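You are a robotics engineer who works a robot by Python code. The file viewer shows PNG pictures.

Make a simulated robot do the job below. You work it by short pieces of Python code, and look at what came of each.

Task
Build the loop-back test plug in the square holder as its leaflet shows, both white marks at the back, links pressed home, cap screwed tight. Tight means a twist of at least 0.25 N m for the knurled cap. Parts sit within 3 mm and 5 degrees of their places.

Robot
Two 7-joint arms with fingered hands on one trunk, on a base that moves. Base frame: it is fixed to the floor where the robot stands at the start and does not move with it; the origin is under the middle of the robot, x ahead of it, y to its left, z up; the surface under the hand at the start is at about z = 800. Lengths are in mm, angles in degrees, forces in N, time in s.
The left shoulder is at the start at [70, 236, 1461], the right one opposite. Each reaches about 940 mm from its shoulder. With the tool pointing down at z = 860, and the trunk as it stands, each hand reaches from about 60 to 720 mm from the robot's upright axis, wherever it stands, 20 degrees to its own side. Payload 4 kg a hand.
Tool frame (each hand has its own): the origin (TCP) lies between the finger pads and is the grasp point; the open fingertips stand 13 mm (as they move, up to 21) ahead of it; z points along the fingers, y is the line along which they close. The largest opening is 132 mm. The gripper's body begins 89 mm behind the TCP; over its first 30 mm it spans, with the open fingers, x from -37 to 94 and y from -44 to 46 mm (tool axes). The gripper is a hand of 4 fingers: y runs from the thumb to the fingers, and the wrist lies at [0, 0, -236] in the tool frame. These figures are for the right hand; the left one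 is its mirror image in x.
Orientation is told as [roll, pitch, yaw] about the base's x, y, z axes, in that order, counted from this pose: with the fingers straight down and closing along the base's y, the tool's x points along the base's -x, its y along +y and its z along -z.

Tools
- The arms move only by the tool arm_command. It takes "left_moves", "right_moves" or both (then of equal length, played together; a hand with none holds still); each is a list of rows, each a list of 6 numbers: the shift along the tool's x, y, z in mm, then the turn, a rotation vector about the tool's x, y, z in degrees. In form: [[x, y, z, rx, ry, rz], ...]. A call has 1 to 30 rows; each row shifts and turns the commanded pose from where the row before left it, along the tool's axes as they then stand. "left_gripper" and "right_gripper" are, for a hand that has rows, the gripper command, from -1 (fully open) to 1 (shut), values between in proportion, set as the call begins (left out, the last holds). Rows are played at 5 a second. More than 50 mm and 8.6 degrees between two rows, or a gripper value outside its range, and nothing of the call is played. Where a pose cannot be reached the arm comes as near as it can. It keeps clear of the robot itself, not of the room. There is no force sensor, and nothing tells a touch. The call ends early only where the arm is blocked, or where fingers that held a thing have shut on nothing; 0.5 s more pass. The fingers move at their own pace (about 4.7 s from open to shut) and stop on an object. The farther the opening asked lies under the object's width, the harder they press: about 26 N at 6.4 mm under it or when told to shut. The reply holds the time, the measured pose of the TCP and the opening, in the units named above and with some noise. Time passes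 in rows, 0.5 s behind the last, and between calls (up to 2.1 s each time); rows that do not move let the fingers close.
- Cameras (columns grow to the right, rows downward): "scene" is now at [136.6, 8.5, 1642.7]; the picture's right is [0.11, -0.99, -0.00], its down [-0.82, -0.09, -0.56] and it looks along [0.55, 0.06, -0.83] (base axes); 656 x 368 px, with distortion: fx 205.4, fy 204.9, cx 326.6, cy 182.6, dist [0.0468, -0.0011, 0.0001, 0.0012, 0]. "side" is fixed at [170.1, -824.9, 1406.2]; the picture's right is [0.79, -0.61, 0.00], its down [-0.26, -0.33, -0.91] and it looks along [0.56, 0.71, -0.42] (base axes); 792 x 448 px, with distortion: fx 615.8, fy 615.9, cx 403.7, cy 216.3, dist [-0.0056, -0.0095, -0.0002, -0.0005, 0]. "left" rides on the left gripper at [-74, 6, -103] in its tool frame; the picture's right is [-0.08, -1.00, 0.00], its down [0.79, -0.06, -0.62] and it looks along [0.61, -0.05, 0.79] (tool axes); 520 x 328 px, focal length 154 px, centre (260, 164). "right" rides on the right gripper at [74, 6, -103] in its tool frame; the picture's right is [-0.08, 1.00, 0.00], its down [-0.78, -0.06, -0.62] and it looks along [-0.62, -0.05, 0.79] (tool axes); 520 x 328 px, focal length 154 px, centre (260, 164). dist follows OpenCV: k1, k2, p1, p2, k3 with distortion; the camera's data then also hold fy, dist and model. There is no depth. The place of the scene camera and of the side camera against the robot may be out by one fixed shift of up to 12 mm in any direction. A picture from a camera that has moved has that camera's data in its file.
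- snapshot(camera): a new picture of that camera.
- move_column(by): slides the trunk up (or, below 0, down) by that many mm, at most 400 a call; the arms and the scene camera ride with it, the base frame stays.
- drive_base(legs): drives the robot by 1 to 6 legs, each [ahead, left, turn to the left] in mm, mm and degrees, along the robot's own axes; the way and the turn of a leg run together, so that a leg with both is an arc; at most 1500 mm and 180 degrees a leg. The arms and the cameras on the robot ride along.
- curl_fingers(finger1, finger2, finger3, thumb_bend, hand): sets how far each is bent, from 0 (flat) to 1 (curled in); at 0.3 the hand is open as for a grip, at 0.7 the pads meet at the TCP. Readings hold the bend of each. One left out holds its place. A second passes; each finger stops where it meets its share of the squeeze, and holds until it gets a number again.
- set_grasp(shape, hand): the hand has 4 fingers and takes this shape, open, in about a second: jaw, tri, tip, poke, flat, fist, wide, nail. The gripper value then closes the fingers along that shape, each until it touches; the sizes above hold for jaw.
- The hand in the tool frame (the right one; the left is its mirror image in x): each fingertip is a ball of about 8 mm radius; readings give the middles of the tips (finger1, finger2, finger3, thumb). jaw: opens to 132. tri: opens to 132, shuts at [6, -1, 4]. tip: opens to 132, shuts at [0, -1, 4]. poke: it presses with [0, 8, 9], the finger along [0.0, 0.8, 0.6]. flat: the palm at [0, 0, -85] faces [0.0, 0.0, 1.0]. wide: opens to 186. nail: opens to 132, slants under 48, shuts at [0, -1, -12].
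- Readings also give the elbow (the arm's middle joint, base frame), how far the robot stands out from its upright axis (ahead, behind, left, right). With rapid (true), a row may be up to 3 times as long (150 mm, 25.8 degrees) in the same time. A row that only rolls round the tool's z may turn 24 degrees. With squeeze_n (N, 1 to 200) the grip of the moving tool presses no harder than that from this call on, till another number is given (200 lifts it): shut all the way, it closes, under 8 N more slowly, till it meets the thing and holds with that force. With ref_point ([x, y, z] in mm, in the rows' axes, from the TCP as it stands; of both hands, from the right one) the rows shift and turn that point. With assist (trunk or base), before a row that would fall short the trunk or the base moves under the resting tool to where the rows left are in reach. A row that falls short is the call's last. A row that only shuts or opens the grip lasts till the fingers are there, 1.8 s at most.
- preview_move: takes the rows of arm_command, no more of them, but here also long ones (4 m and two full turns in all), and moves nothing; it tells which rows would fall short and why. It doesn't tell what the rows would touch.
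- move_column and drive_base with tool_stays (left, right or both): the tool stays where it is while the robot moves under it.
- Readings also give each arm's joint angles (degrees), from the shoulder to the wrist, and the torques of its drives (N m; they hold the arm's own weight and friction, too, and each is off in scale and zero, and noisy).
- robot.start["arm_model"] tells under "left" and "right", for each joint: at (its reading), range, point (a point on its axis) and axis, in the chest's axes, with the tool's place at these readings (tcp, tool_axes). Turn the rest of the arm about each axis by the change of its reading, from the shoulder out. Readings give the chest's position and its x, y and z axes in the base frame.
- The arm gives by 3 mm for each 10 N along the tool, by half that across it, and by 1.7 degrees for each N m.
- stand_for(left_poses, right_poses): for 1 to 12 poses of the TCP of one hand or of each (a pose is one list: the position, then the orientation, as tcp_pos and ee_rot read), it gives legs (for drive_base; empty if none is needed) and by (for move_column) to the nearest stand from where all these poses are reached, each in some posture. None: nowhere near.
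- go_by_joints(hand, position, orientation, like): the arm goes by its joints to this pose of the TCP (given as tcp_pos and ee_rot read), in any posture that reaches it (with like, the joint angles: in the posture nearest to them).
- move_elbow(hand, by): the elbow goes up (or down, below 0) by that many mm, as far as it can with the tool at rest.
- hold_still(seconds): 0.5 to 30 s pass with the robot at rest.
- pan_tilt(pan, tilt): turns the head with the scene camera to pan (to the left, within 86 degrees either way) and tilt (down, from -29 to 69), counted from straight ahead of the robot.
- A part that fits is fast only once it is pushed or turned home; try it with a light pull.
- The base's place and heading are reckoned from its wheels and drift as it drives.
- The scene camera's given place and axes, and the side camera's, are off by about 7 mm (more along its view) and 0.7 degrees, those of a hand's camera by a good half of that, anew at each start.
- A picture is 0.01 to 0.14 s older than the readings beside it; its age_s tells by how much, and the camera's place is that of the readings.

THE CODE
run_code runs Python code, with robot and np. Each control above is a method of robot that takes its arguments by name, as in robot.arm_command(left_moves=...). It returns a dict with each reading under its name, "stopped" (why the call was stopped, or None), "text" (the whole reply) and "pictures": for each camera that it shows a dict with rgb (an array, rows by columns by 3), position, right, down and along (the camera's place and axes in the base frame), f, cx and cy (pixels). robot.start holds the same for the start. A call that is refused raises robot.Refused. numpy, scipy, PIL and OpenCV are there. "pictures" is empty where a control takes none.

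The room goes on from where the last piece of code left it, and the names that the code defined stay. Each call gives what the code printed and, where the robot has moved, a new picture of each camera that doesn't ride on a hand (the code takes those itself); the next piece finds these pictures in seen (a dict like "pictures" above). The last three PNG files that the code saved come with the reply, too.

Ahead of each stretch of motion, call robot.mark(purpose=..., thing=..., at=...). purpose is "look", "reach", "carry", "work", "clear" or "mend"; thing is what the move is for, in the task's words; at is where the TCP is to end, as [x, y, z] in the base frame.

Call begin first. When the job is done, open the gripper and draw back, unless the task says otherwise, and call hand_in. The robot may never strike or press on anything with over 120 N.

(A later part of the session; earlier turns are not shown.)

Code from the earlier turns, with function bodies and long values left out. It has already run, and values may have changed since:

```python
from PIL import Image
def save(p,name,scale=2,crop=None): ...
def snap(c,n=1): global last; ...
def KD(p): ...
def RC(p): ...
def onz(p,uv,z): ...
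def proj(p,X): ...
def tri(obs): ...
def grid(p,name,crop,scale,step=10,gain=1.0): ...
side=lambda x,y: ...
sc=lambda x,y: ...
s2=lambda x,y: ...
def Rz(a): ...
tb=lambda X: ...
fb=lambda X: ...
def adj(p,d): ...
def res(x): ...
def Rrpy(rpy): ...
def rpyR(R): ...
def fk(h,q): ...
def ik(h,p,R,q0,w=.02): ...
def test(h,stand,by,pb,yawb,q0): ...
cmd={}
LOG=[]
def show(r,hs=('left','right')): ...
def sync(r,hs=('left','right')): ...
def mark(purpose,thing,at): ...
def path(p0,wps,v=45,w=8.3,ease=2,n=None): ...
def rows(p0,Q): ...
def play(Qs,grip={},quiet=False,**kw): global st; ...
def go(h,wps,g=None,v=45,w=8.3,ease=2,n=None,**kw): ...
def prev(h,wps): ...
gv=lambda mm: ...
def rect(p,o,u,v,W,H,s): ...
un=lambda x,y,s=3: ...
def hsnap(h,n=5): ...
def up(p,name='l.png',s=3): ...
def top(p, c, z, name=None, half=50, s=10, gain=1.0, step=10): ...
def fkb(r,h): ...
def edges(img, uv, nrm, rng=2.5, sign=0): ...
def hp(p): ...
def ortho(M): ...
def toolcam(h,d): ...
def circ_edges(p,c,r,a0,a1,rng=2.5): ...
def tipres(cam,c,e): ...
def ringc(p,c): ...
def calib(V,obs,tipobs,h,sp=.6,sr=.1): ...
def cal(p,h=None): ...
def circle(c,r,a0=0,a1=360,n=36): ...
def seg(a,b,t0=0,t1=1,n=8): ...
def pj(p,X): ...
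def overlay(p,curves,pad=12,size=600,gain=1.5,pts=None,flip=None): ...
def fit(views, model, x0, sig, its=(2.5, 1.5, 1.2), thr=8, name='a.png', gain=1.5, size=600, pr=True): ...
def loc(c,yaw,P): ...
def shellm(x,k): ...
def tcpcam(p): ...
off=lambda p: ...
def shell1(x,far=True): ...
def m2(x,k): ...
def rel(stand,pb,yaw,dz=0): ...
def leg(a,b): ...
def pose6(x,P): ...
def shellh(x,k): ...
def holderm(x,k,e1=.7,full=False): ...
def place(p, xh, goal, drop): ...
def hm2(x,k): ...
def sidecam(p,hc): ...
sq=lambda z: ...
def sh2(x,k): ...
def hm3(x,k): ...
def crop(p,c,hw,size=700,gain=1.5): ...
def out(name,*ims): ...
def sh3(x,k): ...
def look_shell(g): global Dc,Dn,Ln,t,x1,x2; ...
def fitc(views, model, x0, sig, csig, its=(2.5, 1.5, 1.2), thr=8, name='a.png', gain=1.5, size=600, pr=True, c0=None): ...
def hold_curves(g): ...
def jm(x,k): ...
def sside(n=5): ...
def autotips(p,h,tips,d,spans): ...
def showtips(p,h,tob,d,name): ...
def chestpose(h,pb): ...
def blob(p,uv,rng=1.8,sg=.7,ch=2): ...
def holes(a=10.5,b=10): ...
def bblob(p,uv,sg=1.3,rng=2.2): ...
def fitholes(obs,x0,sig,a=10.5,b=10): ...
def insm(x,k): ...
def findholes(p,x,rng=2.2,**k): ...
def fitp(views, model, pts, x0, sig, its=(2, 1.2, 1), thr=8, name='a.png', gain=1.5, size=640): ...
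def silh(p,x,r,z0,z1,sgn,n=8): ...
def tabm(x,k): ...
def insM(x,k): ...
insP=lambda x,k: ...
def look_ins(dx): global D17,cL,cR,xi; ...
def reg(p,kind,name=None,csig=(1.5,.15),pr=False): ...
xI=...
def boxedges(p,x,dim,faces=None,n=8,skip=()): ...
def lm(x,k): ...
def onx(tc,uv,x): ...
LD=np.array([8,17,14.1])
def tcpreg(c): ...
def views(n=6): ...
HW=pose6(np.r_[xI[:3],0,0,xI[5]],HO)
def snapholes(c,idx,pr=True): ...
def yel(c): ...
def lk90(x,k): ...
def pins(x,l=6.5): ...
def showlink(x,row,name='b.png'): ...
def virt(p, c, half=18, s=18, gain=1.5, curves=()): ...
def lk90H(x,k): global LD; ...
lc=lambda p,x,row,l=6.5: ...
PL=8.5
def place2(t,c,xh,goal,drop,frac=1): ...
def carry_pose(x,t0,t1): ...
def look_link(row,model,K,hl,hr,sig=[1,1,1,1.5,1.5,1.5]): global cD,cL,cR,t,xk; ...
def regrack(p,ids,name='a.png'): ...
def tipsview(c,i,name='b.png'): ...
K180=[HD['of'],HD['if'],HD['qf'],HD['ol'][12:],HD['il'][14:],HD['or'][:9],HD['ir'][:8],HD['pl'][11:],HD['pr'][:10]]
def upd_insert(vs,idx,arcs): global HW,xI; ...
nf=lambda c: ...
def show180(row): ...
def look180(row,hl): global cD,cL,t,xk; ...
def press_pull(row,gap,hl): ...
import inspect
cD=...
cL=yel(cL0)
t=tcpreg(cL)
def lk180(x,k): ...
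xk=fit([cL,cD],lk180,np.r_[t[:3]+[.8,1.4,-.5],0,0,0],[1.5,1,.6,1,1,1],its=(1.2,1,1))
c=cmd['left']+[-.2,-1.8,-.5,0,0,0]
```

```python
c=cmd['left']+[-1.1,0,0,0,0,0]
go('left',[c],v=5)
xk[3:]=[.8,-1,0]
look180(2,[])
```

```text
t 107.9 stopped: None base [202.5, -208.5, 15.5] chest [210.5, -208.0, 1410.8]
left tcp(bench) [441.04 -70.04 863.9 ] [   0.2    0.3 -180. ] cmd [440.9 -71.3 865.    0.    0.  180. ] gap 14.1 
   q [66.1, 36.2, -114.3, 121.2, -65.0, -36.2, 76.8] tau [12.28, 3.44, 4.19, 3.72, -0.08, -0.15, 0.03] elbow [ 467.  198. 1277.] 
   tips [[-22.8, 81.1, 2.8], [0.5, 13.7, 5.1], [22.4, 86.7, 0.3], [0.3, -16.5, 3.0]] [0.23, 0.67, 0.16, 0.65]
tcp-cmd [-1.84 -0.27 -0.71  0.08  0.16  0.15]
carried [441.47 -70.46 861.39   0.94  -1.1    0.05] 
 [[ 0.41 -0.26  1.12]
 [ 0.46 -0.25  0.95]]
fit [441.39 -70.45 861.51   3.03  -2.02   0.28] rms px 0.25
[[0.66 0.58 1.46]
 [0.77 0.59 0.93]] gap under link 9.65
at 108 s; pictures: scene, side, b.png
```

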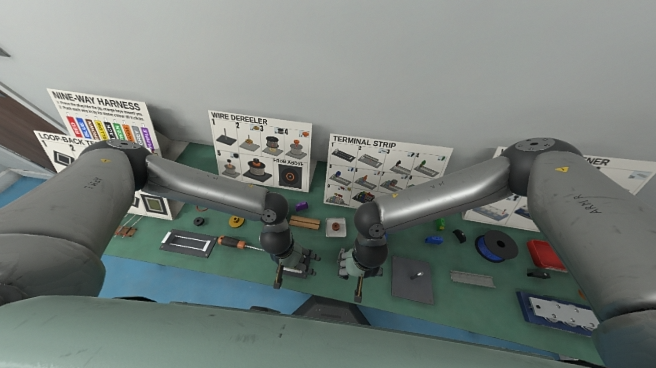

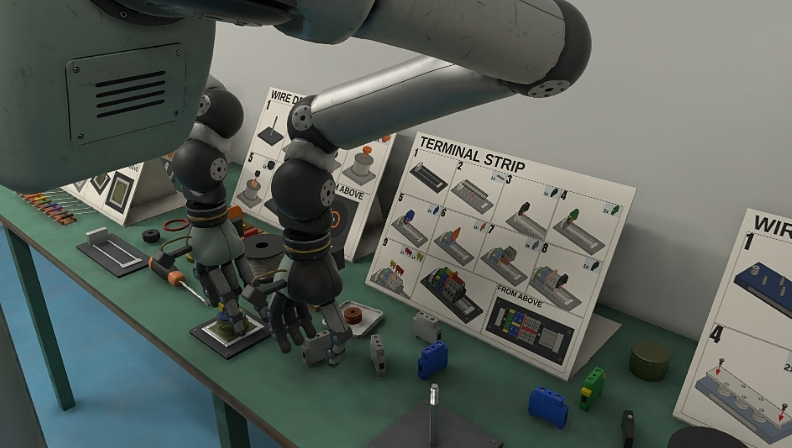

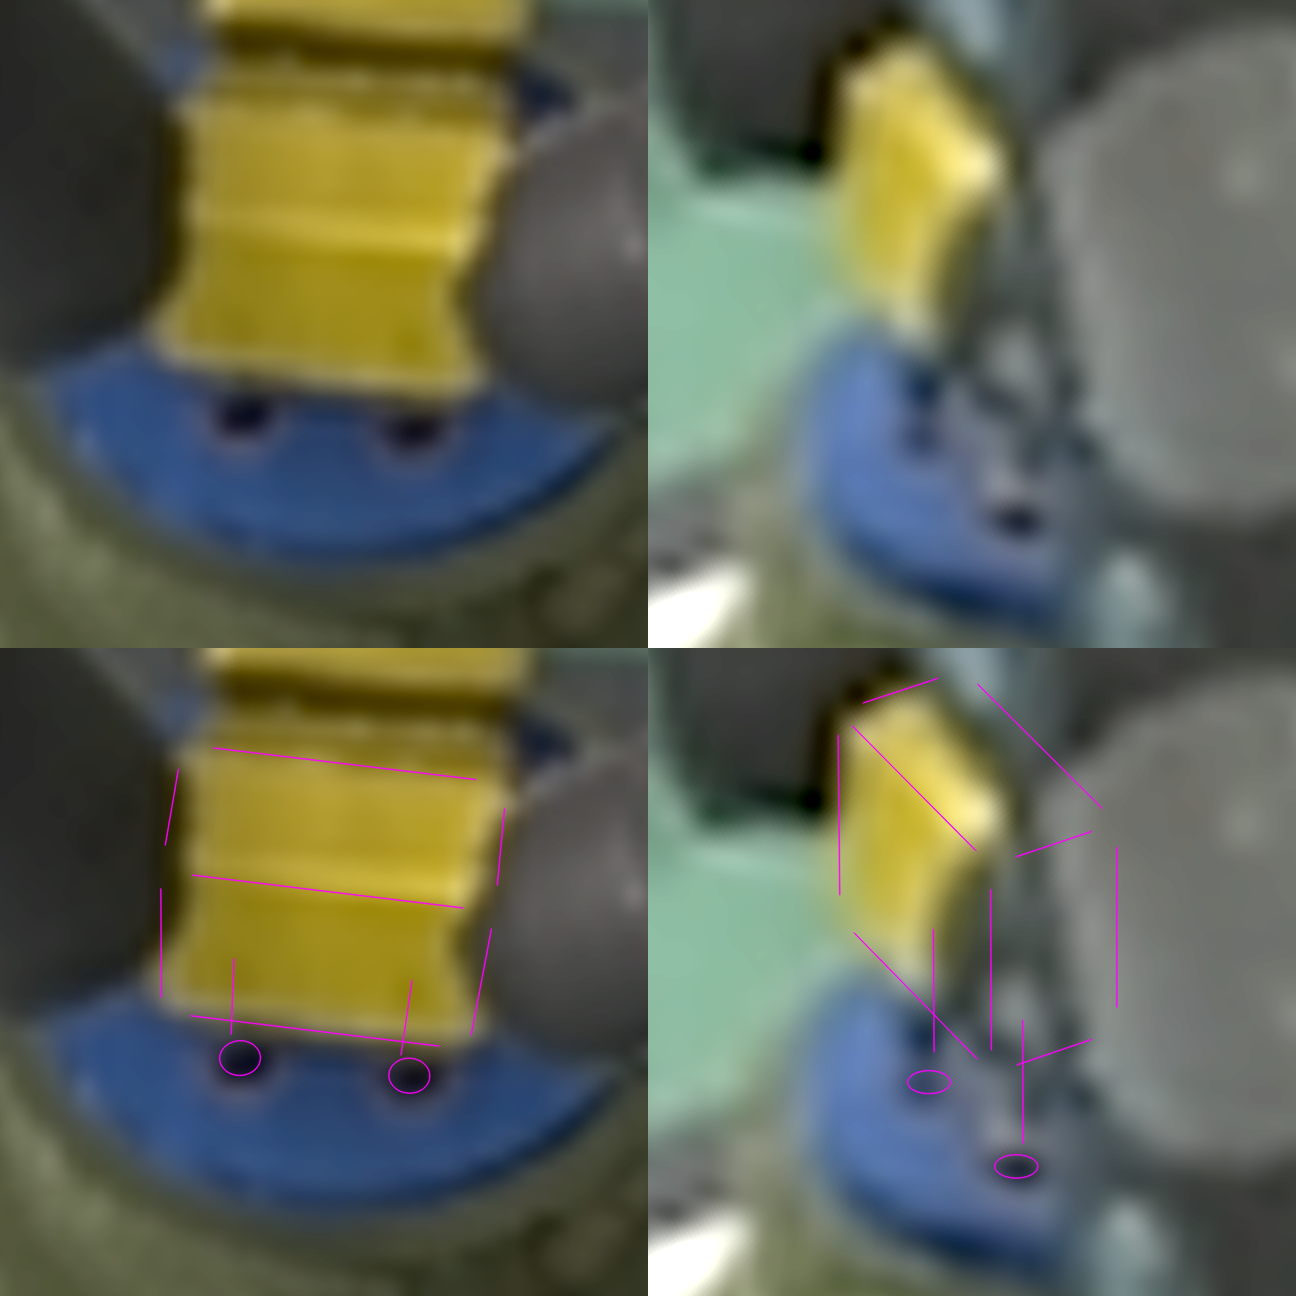

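```python
c=cmd['left']+[-.2,-.3,-5,0,0,0]
mark('work','third link pressed home',c+[0,0,-7,0,0,0])
play({'left':np.array([c+[0,0,z,0,0,0] for z in (4,2.8,1.4,0)])})
look180(2,[])
```

```text
t 109.0 stopped: None base [202.5, -208.5, 15.5] chest [210.4, -207.9, 1410.8]
left tcp(bench) [440.67 -71.4  858.3 ] [   0.2    0.2 -180. ] cmd [440.7 -71.6 860.    0.    0.  180. ] gap 14.1 
   q [65.5, 36.0, -114.4, 120.3, -64.3, -36.5, 76.1] tau [12.47, 2.21, 4.24, 3.81, 0.02, -0.08, 0.0] elbow [ 466.  195. 1273.] 
   tips [[-22.8, 81.1, 2.8], [0.5, 13.7, 5.1], [22.4, 86.7, 0.3], [0.3, -16.5, 3.0]] [0.23, 0.67, 0.16, 0.65]
tcp-cmd [-1.61 -0.64 -0.76  0.15  0.06  0.08]
carried [441.42 -71.13 856.45   2.96  -1.91   0.21] 
 [[ 0.65 -0.13 -3.61]
 [ 0.74 -0.12 -4.12]]
fit [441.64 -71.09 856.15   3.35  -1.96   0.45] rms px 0.23
[[ 0.86  0.07 -3.86]
 [ 1.    0.09 -4.45]] gap under link 4.29
at 109 s; pictures: scene, side, b.png
```

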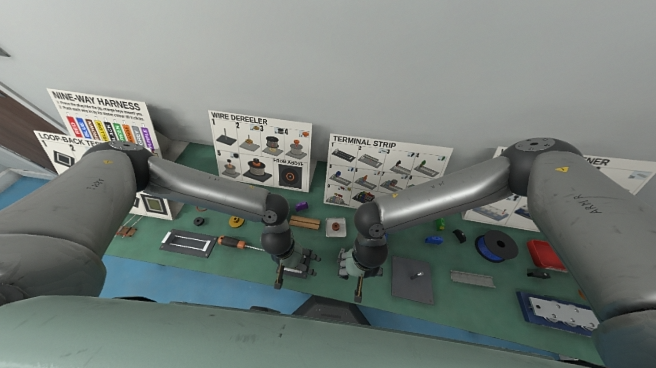

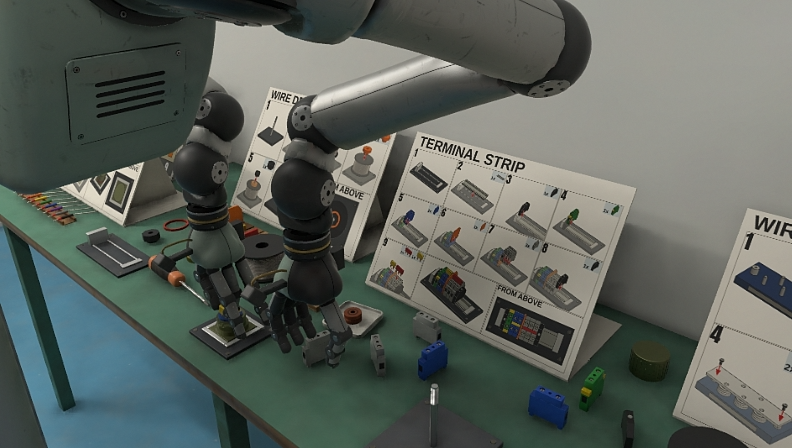

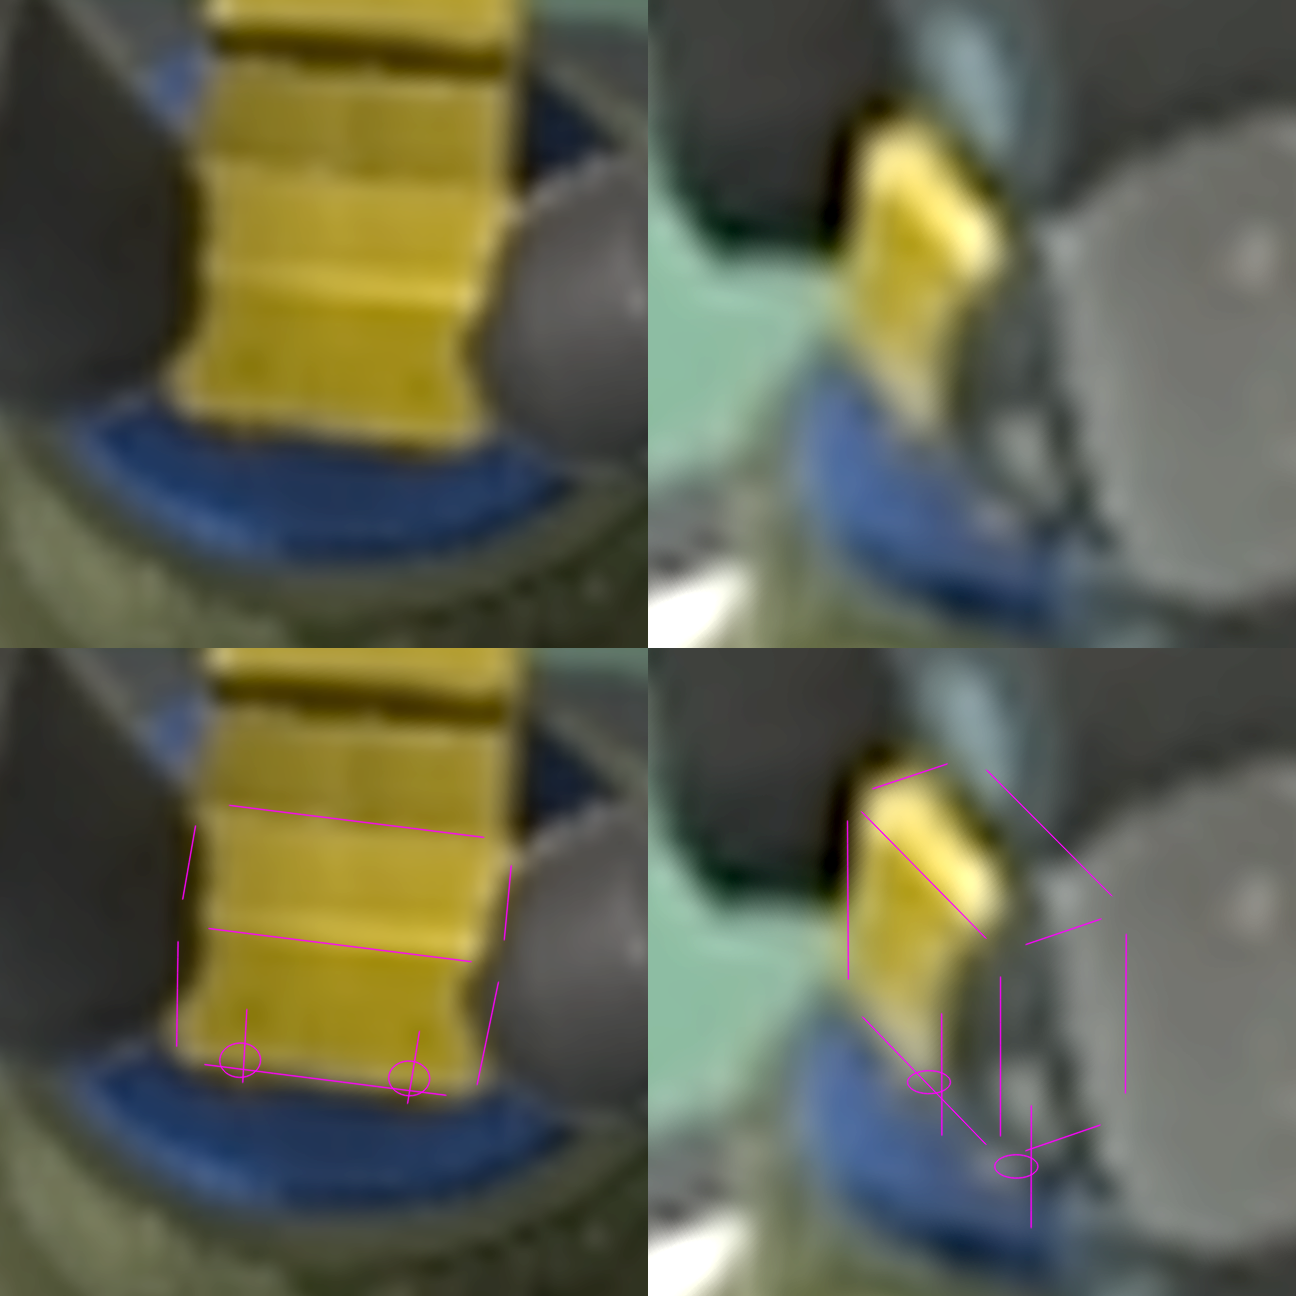

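```python
for c_,r_ in LOG[-22:]:
    print(c_['left'][:3],end=' | ')
print()
c=cmd['left'].copy();gap=5.6
play({'left':np.array([c+[0,0,-z,0,0,0] for z in (gap*.35,gap*.7,gap+.3,gap+2,gap+3.5,gap+4.6)])})
look180(2,[]);Lb,Db=cL,cD
```

```text
[463.85 -68.76 857.73] | [464.25 -68.46 849.23] | [464.25 -68.46 856.23] | [464.65 -68.26 852.43] | [ 604.  -111.5  855. ] | [ 604.51 -113.07  833.8 ] | [ 603.2 -113.1  826.9] | [ 603.2 -111.9  826.6] | [ 603.2 -111.9  854.6] | [452.6 -69.5 865.5] | [452.6 -69.5 859.7] | [452.6 -69.5 849.3] | [452.6 -69.5 856.3] | [452.6 -69.5 852.9] | [603.2 -70.6 833. ] | [603.2 -70.6 828.4] | [603.2 -70.6 828.4] | [603.2 -70.6 856.4] | [442.2 -69.5 865.5] | [442.  -71.3 865. ] | [440.9 -71.3 865. ] | [440.7 -71.6 860. ] | 
t 110.4 stopped: None base [202.5, -208.4, 15.5] chest [207.4, -207.5, 1411.3]
left tcp(bench) [441.2 -71.3 852.6] [   0.2    0.3 -179.9] cmd [440.7 -71.6 849.8   0.    0.  180. ] gap 14.4 
   q [64.7, 36.1, -114.5, 119.2, -63.1, -36.8, 74.5] tau [10.02, 2.58, 2.82, 1.75, 0.08, -0.06, 0.0] elbow [ 464.  196. 1272.] 
   tips [[-22.8, 81.1, 2.8], [0.5, 13.7, 5.1], [22.4, 86.7, 0.3], [0.2, -16.6, 3.1]] [0.23, 0.67, 0.16, 0.65]
tcp-cmd [-1.41 -0.09  3.12  0.21  0.11  0.11]
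carried [441.84 -70.54 849.83   3.3   -2.01   0.48] 
 [[  1.08   0.59 -10.19]
 [  1.23   0.61 -10.77]]
fit [442.07 -70.55 850.97   3.85  -2.45   2.1 ] rms px 0.19
[[ 1.29  0.82 -8.98]
 [ 1.73  0.85 -9.65]] gap under link -0.88
at 110 s; pictures: scene, side, b.png
```

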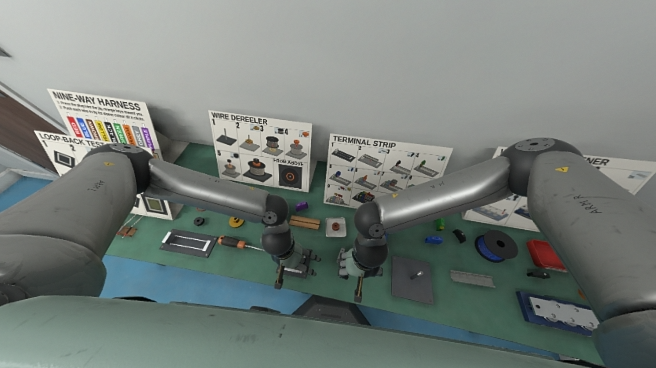

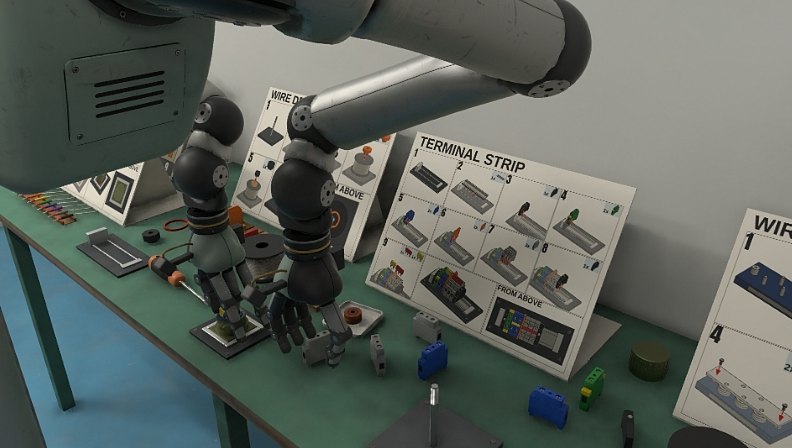

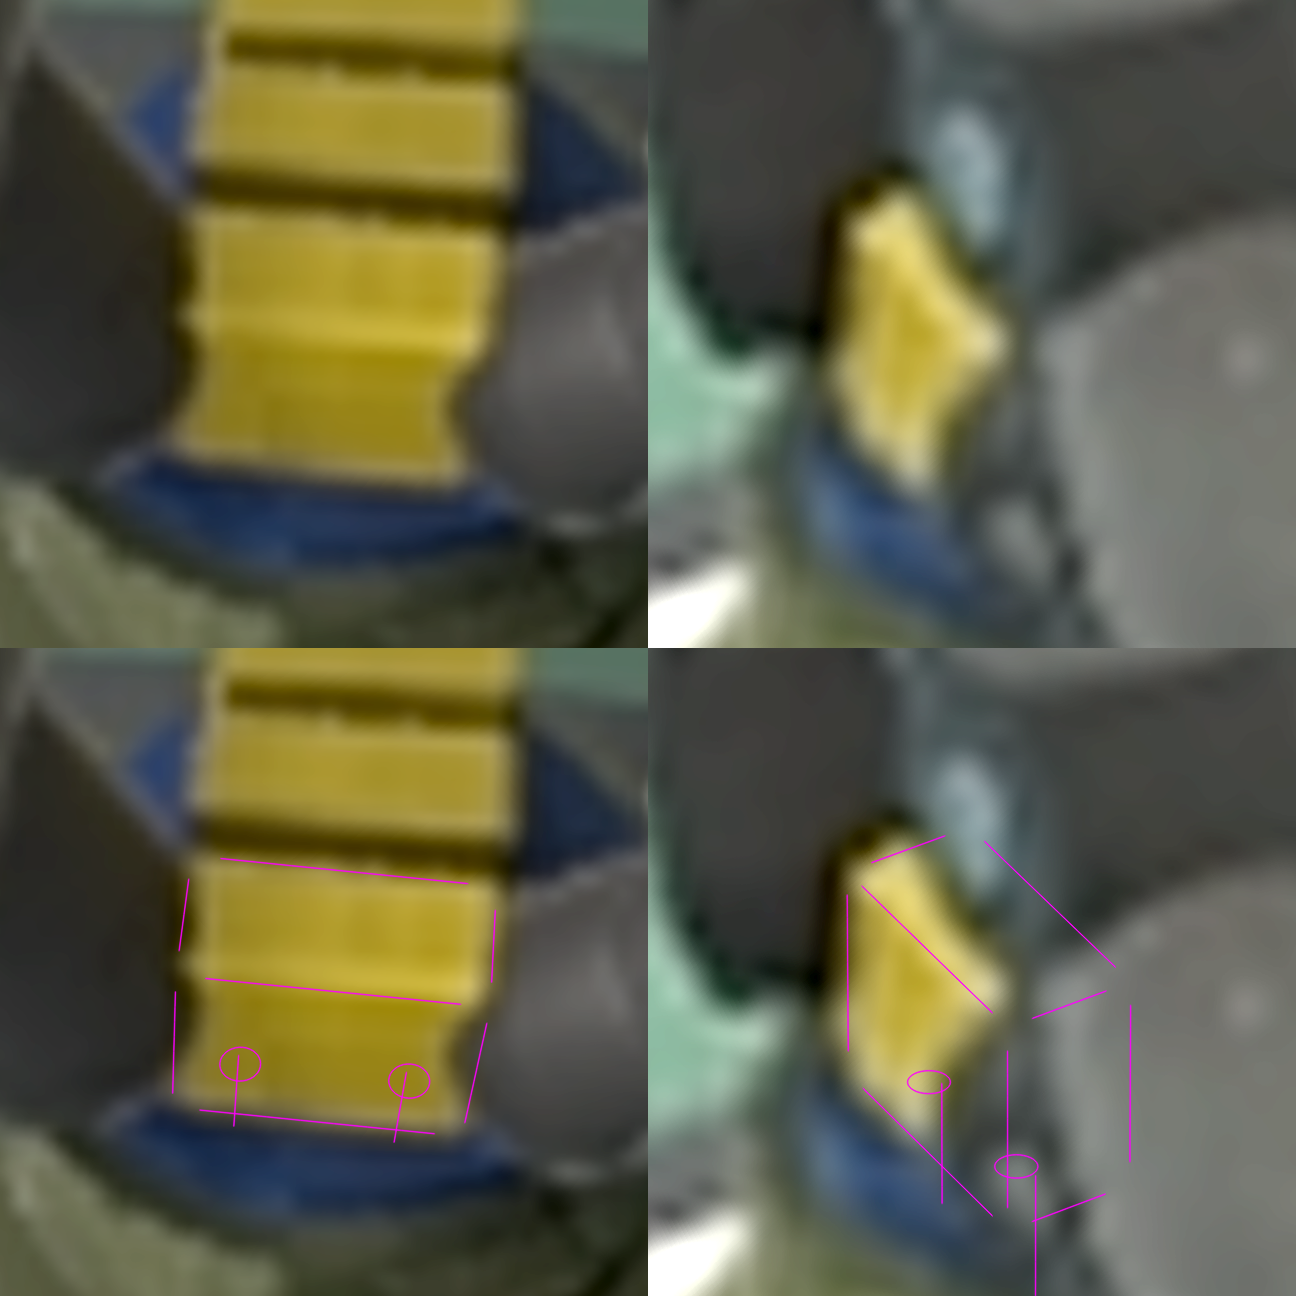

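```python
c=cmd['left'].copy()
mark('work','third link, light pull',c+[0,0,7,0,0,0])
play({'left':np.array([c+[0,.3,z,0,0,0] for z in (3,5,7)])})
a=reg(hsnap('left',6),K180);b=dict(cD);b['rgb']=sside(8)['rgb'];print(tcpreg(a)-cmd['left'])
pt=xI[:3]+[0,0,3]
Image.fromarray(np.vstack([np.hstack([virt(p,pt,half=30,s=10,gain=1.5) for p in ps]) for ps in ((Lb,Db),(a,b))])).save('c.png')
```

```text
t 111.2 stopped: None base [202.5, -208.5, 15.5] chest [210.6, -206.4, 1410.8]
left tcp(bench) [440.77 -70.4  855.3 ] [   0.2    0.2 -180. ] cmd [440.7 -71.3 856.8   0.    0.  180. ] gap 13.9 
   q [65.0, 36.2, -114.3, 119.7, -63.7, -36.7, 75.0] tau [12.43, 2.88, 4.22, 3.7, -0.12, -0.06, 0.01] elbow [ 463.  194. 1274.] 
   tips [[-22.8, 81.1, 2.8], [0.5, 13.7, 5.1], [22.4, 86.7, 0.3], [0.4, -17.6, 2.5]] [0.23, 0.67, 0.16, 0.65]
[-1.33 -0.17 -1.75  0.18  0.02  0.04]
at 111 s; pictures: scene, side, c.png
```

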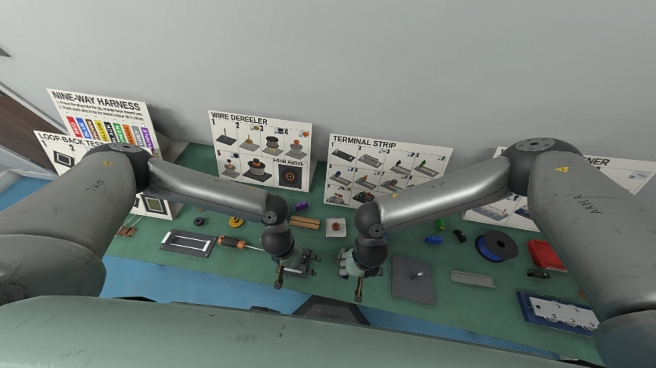

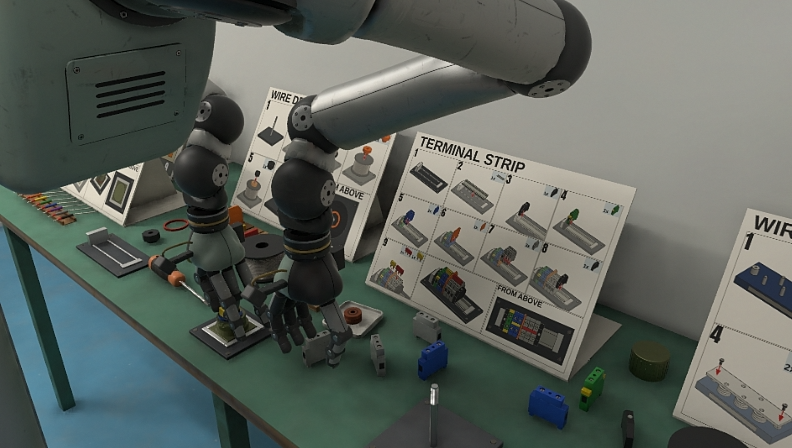

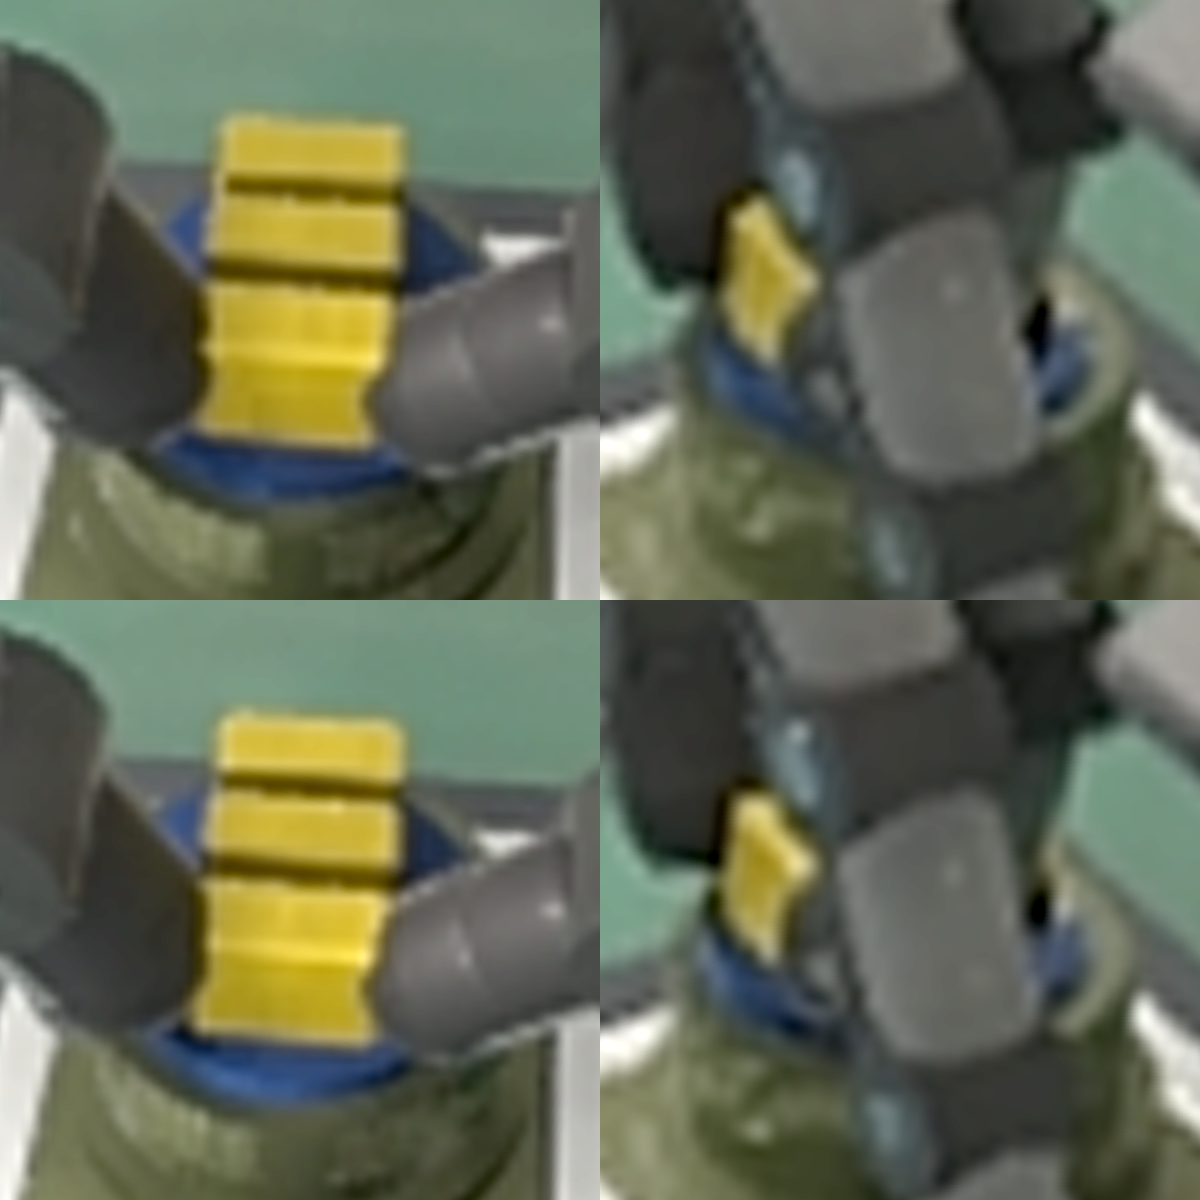

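```python
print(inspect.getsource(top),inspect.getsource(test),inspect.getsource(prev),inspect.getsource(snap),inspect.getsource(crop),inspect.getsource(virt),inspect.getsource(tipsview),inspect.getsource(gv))
S=snap('scene')
D=sside(8)
top(S,(610,330),801,'a.png',half=150,s=3)
top(D,(610,330),801,'b.png',half=150,s=3)
```

```text
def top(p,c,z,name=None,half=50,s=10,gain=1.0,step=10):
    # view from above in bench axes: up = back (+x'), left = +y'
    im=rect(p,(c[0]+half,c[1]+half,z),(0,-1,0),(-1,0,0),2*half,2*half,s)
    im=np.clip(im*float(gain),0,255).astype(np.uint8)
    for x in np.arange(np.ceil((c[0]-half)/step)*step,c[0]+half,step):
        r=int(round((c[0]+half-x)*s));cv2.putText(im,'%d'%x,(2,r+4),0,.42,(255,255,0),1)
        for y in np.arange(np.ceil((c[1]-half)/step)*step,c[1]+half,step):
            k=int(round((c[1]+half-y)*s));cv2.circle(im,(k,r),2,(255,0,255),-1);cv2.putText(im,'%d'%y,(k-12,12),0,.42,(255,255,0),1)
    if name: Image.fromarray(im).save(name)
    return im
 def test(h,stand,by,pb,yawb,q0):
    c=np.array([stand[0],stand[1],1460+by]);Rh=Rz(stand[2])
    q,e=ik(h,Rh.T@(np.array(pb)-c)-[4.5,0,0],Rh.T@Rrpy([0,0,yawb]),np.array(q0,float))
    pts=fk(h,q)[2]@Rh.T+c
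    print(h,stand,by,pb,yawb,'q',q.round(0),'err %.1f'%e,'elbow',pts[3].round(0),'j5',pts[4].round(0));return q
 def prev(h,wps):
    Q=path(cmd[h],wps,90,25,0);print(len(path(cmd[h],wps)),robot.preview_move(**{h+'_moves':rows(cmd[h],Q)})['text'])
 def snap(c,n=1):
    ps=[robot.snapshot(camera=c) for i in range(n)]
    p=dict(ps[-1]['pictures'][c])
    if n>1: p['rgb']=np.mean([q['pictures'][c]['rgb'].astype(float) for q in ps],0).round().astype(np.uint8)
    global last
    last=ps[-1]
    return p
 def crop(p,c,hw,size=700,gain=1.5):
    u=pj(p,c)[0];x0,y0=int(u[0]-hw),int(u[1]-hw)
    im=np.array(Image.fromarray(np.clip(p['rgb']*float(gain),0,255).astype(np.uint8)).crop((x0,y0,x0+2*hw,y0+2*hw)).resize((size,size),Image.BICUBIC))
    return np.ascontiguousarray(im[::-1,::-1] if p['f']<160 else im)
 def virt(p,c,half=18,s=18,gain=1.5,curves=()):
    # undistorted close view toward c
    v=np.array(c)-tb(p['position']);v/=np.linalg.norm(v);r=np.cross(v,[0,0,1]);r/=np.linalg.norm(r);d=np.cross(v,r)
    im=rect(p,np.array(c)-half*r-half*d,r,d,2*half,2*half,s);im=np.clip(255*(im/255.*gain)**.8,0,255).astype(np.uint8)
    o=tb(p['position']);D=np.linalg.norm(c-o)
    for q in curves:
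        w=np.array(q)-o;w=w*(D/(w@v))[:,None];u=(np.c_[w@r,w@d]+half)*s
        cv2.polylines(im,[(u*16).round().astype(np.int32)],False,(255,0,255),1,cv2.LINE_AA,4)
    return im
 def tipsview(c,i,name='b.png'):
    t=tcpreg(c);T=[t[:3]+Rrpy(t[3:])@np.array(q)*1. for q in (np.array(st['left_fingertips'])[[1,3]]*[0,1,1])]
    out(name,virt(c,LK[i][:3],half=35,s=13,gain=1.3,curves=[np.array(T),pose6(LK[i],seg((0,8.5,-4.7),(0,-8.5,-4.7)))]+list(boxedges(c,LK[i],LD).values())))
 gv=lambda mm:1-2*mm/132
at 111 s; pictures: a.png, b.png
```

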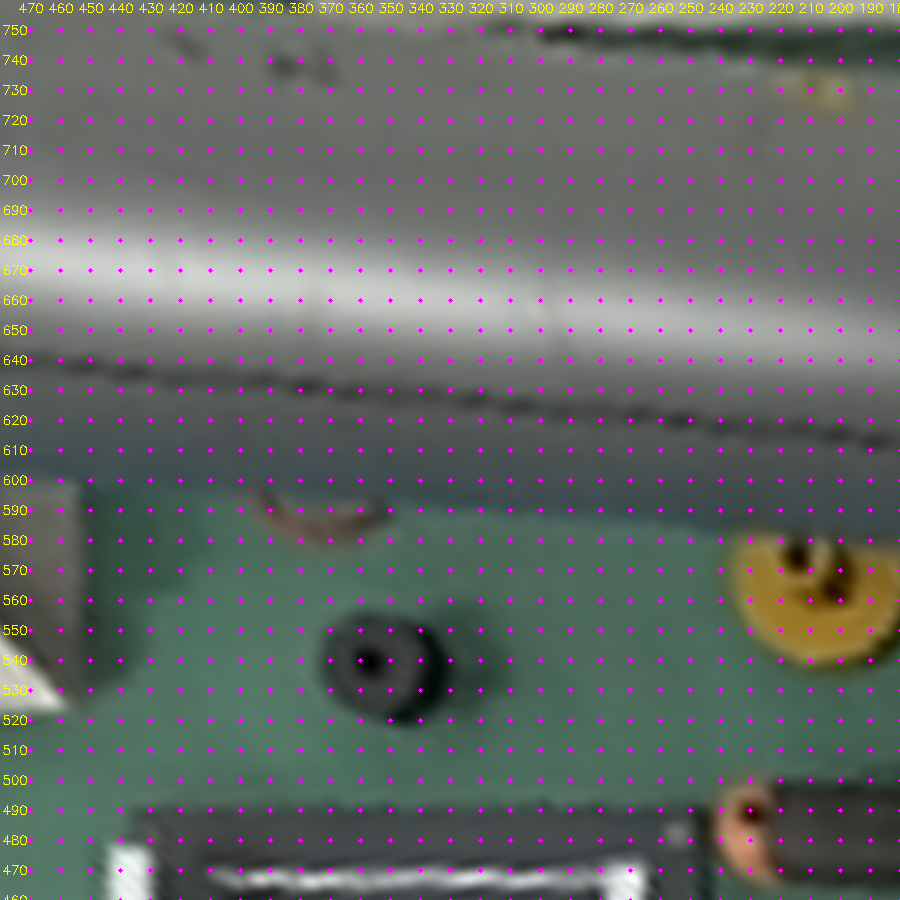

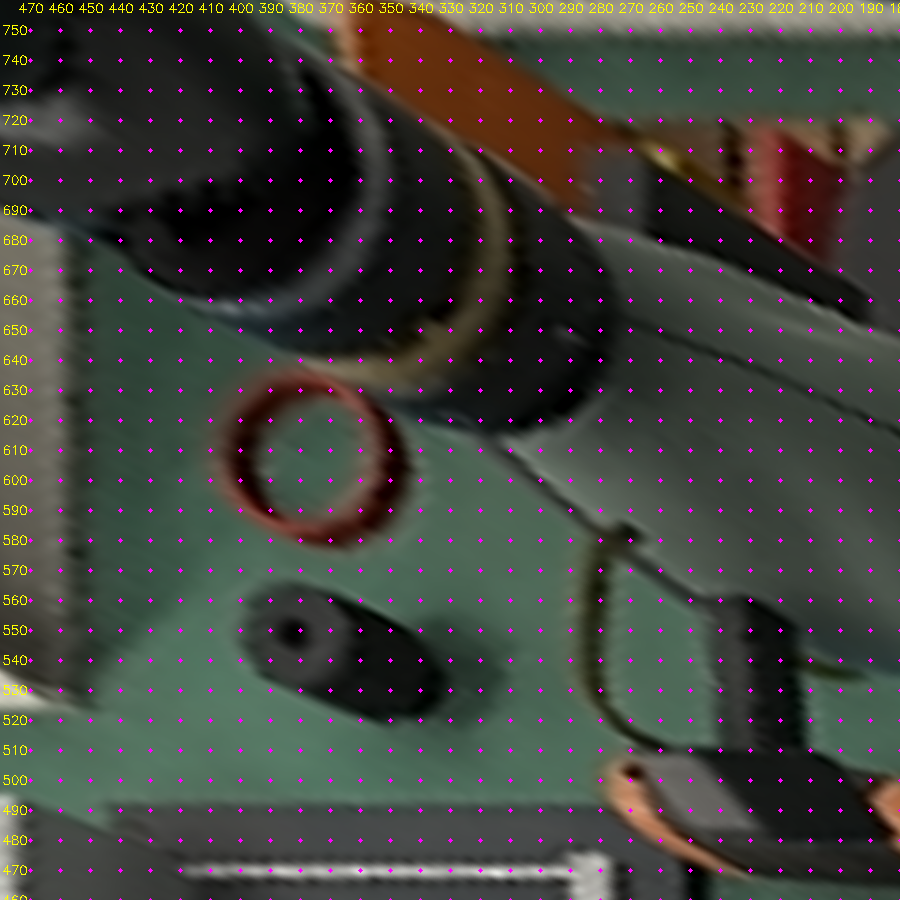

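```python
stand=(159,-243,4.5)
for by in (-110,-140,-170,-200):
    test('left',stand,by,(605,370,800),180,[69,28,-110,60,-60,-10,56])
    test('right',stand,by,(809,-622,825),0,[78,40,-100,50,-71,4,16])
    test('left',stand,by,(453,-70,880),180,[66,36,-114,121,-65,-36,76])
    test('left',stand,by,(453,-70,810),180,[66,36,-114,121,-65,-36,76])
    test('right',stand,by,(453,-70,890),0,[74,-16,-119,120,-67,-30,105])
    test('right',stand,by,(453,-70,845),0,[74,-16,-119,120,-67,-30,105])
    print()
print([j['range'] for j in robot.start['arm_model']['left']['joints']] if 'joints' in robot.start['arm_model']['left'] else robot.start['arm_model']['left'])
```

```text
left (159, -243, 4.5) -110 (605, 370, 800) 180 q [  68.   59. -104.   56.  -56.    8.   -3.] err 0.0 elbow [ 373.  292. 1265.] j5 [ 601.  359. 1114.]
right (159, -243, 4.5) -110 (809, -622, 825) 0 q [  72.   34. -101.   38.  -65.    7.   11.] err 0.0 elbow [ 544. -618. 1252.] j5 [ 803. -612. 1139.]
left (159, -243, 4.5) -110 (453, -70, 880) 180 q [  76.   36. -111.  130.  -74.  -27.   87.] err 0.0 elbow [ 477.  201. 1268.] j5 [ 484.  -69. 1186.]
left (159, -243, 4.5) -110 (453, -70, 810) 180 q [  67.   36. -113.  119.  -66.  -33.   76.] err 0.0 elbow [ 463.  197. 1224.] j5 [ 490.  -60. 1112.]
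right (159, -243, 4.5) -110 (453, -70, 890) 0 q [  80.  -17. -109.   92.  -74.  -10.  113.] err 0.0 elbow [ 550. -320. 1285.] j5 [ 461.  -65. 1204.]
right (159, -243, 4.5) -110 (453, -70, 845) 0 q [  75.  -17. -113.   86.  -70.  -13.  109.] err 0.0 elbow [ 541. -317. 1257.] j5 [ 465.  -65. 1158.]

left (159, -243, 4.5) -140 (605, 370, 800) 180 q [  71.   62. -104.   61.  -59.    7.   -3.] err 0.0 elbow [ 362.  302. 1253.] j5 [ 601.  361. 1114.]
right (159, -243, 4.5) -140 (809, -622, 825) 0 q [  75.   37. -100.   44.  -68.    5.   13.] err 0.0 elbow [ 540. -636. 1241.] j5 [ 803. -615. 1139.]
left (159, -243, 4.5) -140 (453, -70, 880) 180 q [  80.   36. -109.  134.  -77.  -23.   92.] err 0.0 elbow [ 482.  202. 1259.] j5 [ 479.  -71. 1189.]
left (159, -243, 4.5) -140 (453, -70, 810) 180 q [  71.   36. -112.  124.  -70.  -31.   81.] err 0.0 elbow [ 469.  199. 1213.] j5 [ 488.  -64. 1114.]
right (159, -243, 4.5) -140 (453, -70, 890) 0 q [  83.  -16. -106.   95.  -76.   -8.  115.] err 0.0 elbow [ 554. -321. 1274.] j5 [ 458.  -66. 1204.]
right (159, -243, 4.5) -140 (453, -70, 845) 0 q [  78.  -17. -111.   90.  -73.  -11.  112.] err 0.0 elbow [ 547. -319. 1246.] j5 [ 462.  -65. 1158.]

left (159, -243, 4.5) -170 (605, 370, 800) 180 q [  75.   64. -103.   64.  -63.    5.   -2.] err 0.0 elbow [ 353.  310. 1238.] j5 [ 601.  362. 1115.]
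right (159, -243, 4.5) -170 (809, -622, 825) 0 q [  78.   40. -100.   49.  -71.    4.   15.] err 0.0 elbow [ 537. -649. 1228.] j5 [ 803. -616. 1140.]
left (159, -243, 4.5) -170 (453, -70, 880) 180 q [  84.   36. -107.  137.  -79.  -18.   95.] err 0.0 elbow [ 486.  202. 1251.] j5 [ 473.  -73. 1191.]
left (159, -243, 4.5) -170 (453, -70, 810) 180 q [  75.   36. -111.  128.  -73.  -28.   86.] err 0.0 elbow [ 476.  201. 1202.] j5 [ 485.  -68. 1116.]
right (159, -243, 4.5) -170 (453, -70, 890) 0 q [  86.  -16. -103.   97.  -79.   -5.  117.] err 0.0 elbow [ 557. -323. 1262.] j5 [ 455.  -67. 1205.]
right (159, -243, 4.5) -170 (453, -70, 845) 0 q [  82.  -16. -108.   93.  -75.   -9.  114.] err 0.0 elbow [ 552. -321. 1235.] j5 [ 459.  -65. 1159.]

left (159, -243, 4.5) -200 (605, 370, 800) 180 q [  79.   66. -102.   68.  -67.    4.   -2.] err 0.0 elbow [ 344.  315. 1221.] j5 [ 601.  364. 1115.]
right (159, -243, 4.5) -200 (809, -622, 825) 0 q [ 81.  42. -99.  53. -74.   4.  16.] err 0.0 elbow [ 534. -658. 1214.] j5 [ 803. -617. 1140.]
left (159, -243, 4.5) -200 (453, -70, 880) 180 q [  88.   37. -105.  141.  -81.  -13.   99.] err 0.0 elbow [ 487.  203. 1244.] j5 [ 466.  -73. 1193.]
left (159, -243, 4.5) -200 (453, -70, 810) 180 q [  79.   36. -110.  132.  -76.  -24.   90.] err 0.0 elbow [ 481.  201. 1192.] j5 [ 481.  -71. 1118.]
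right (159, -243, 4.5) -200 (453, -70, 890) 0 q [  89.  -15. -100.   99.  -81.   -2.  119.] err 0.0 elbow [ 559. -325. 1251.] j5 [ 451.  -69. 1205.]
right (159, -243, 4.5) -200 (453, -70, 845) 0 q [  85.  -16. -105.   96.  -77.   -6.  116.] err 0.0 elbow [ 556. -322. 1223.] j5 [ 456.  -67. 1159.]

{'at': [77.86, 58.25, -99.36, 120.56, -76.0, -15.52, -119.03], 'range': [[-66.0, 170.0], [-23.0, 147.0], [-147.0, 147.0], [2.0, 144.0], [-84.0, 84.0], [-115.0, 115.0], [-172.0, 172.0]], 'point': [[65.8, 162.9, 0.4], [65.8, 236.2, 0.4], [119.4, 324.8, -11.1], [269.3, 515.2, -48.2], [412.3, 283.5, -121.1], [394.3, 273.3, -196.8], [394.6, 273.3, -251.8]], 'axis': [[0.0, -1.0, 0.0004], [0.2076, 0.0004, 0.9782], [-0.5147, -0.8503, 0.1096], [-0.34, 0.0851, -0.9366], [-0.8434, -0.4681, 0.2637], [-0.4858, 0.874, -0.0025], [-0.0047, 0.0002, 1.0]], 'slides': [False, False, False, False, False, False, False], 'tcp': [395.4, 273.2, -433.2], 'tool_axes': [[-1.0, -0.0006, -0.0047], [-0.0006, 1.0, -0.0002], [0.0047, -0.0002, -1.0]]}
at 111 s; pictures: none, as the robot has not moved
```

```python
c=cmd['left'].copy()
mark('clear','third link',np.array([441,-71,888]))
play({'left':np.array([c+[0,0,-z,0,0,0] for z in (2,3.5)])},quiet=True)
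c=cmd['left'].copy()
Q=np.vstack([[c]*3,path(c,[(441,-71.3,888,180)],v=20)])
play({'left':Q},{'left':gv(26)})
Lz,Rz_,Dz=views(6)
mark('reach','O-ring',np.array([605,370,812]))
st=robot.set_grasp(shape='nail',hand='left');show(st,['left'])
prev('left',[(500,100,925,180),(596,366,950,180)])
cz=reg(Lz,K180);cRz=reg(Rz_,'right')
out('a.png',*[virt(p,xI[:3],half=40,s=7,gain=1.4) for p in (cz,cRz,Dz)])
up(hsnap('left',4),'b.png')
```

```text
t 115.3 stopped: None base [202.5, -208.5, 15.5] chest [208.6, -207.2, 1410.8]
left tcp(bench) [441.69 -71.39 886.6 ] [   0.2    0.2 -179.9] cmd [441.  -71.3 888.    0.    0.  180. ] gap 25.0 
   q [68.6, 36.2, -113.6, 124.6, -68.3, -34.8, 81.1] tau [12.56, 2.01, 4.23, 3.48, -0.06, -0.12, 0.01] elbow [ 472.  198. 1289.] 
   tips [[-23.2, 102.3, -12.1], [0.1, 21.3, 6.1], [22.8, 101.5, -11.7], [0.5, -23.1, 3.8]] [0.02, 0.62, 0.01, 0.62]
t 116.2 stopped: None base [202.5, -208.5, 15.5] chest [208.6, -207.2, 1410.8]
left tcp(bench) [441.81 -71.31 886.6 ] [   0.2    0.2 -180. ] cmd [441.  -71.3 888.    0.    0.  180. ] gap 131.6 
   q [68.6, 36.2, -113.6, 124.6, -68.3, -34.8, 81.1] tau [12.87, 2.82, 4.11, 3.44, -0.07, -0.05, -0.01] elbow [ 472.  198. 1289.] 
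   tips [[-23.2, 102.3, -12.1], [-0.6, 72.4, 6.2], [22.8, 101.5, -11.7], [-0.4, -72.3, 4.8]] [0.02, 0.31, 0.01, 0.32]
13 every row is in reach
left fingertips at the last pose, as now bent (base frame): [[512.0, 369.0, 961.0], [529.0, 402.0, 943.0], [557.0, 377.0, 961.0], [502.0, 544.0, 944.0]]
at 116 s; pictures: scene, side, a.png, b.png
```

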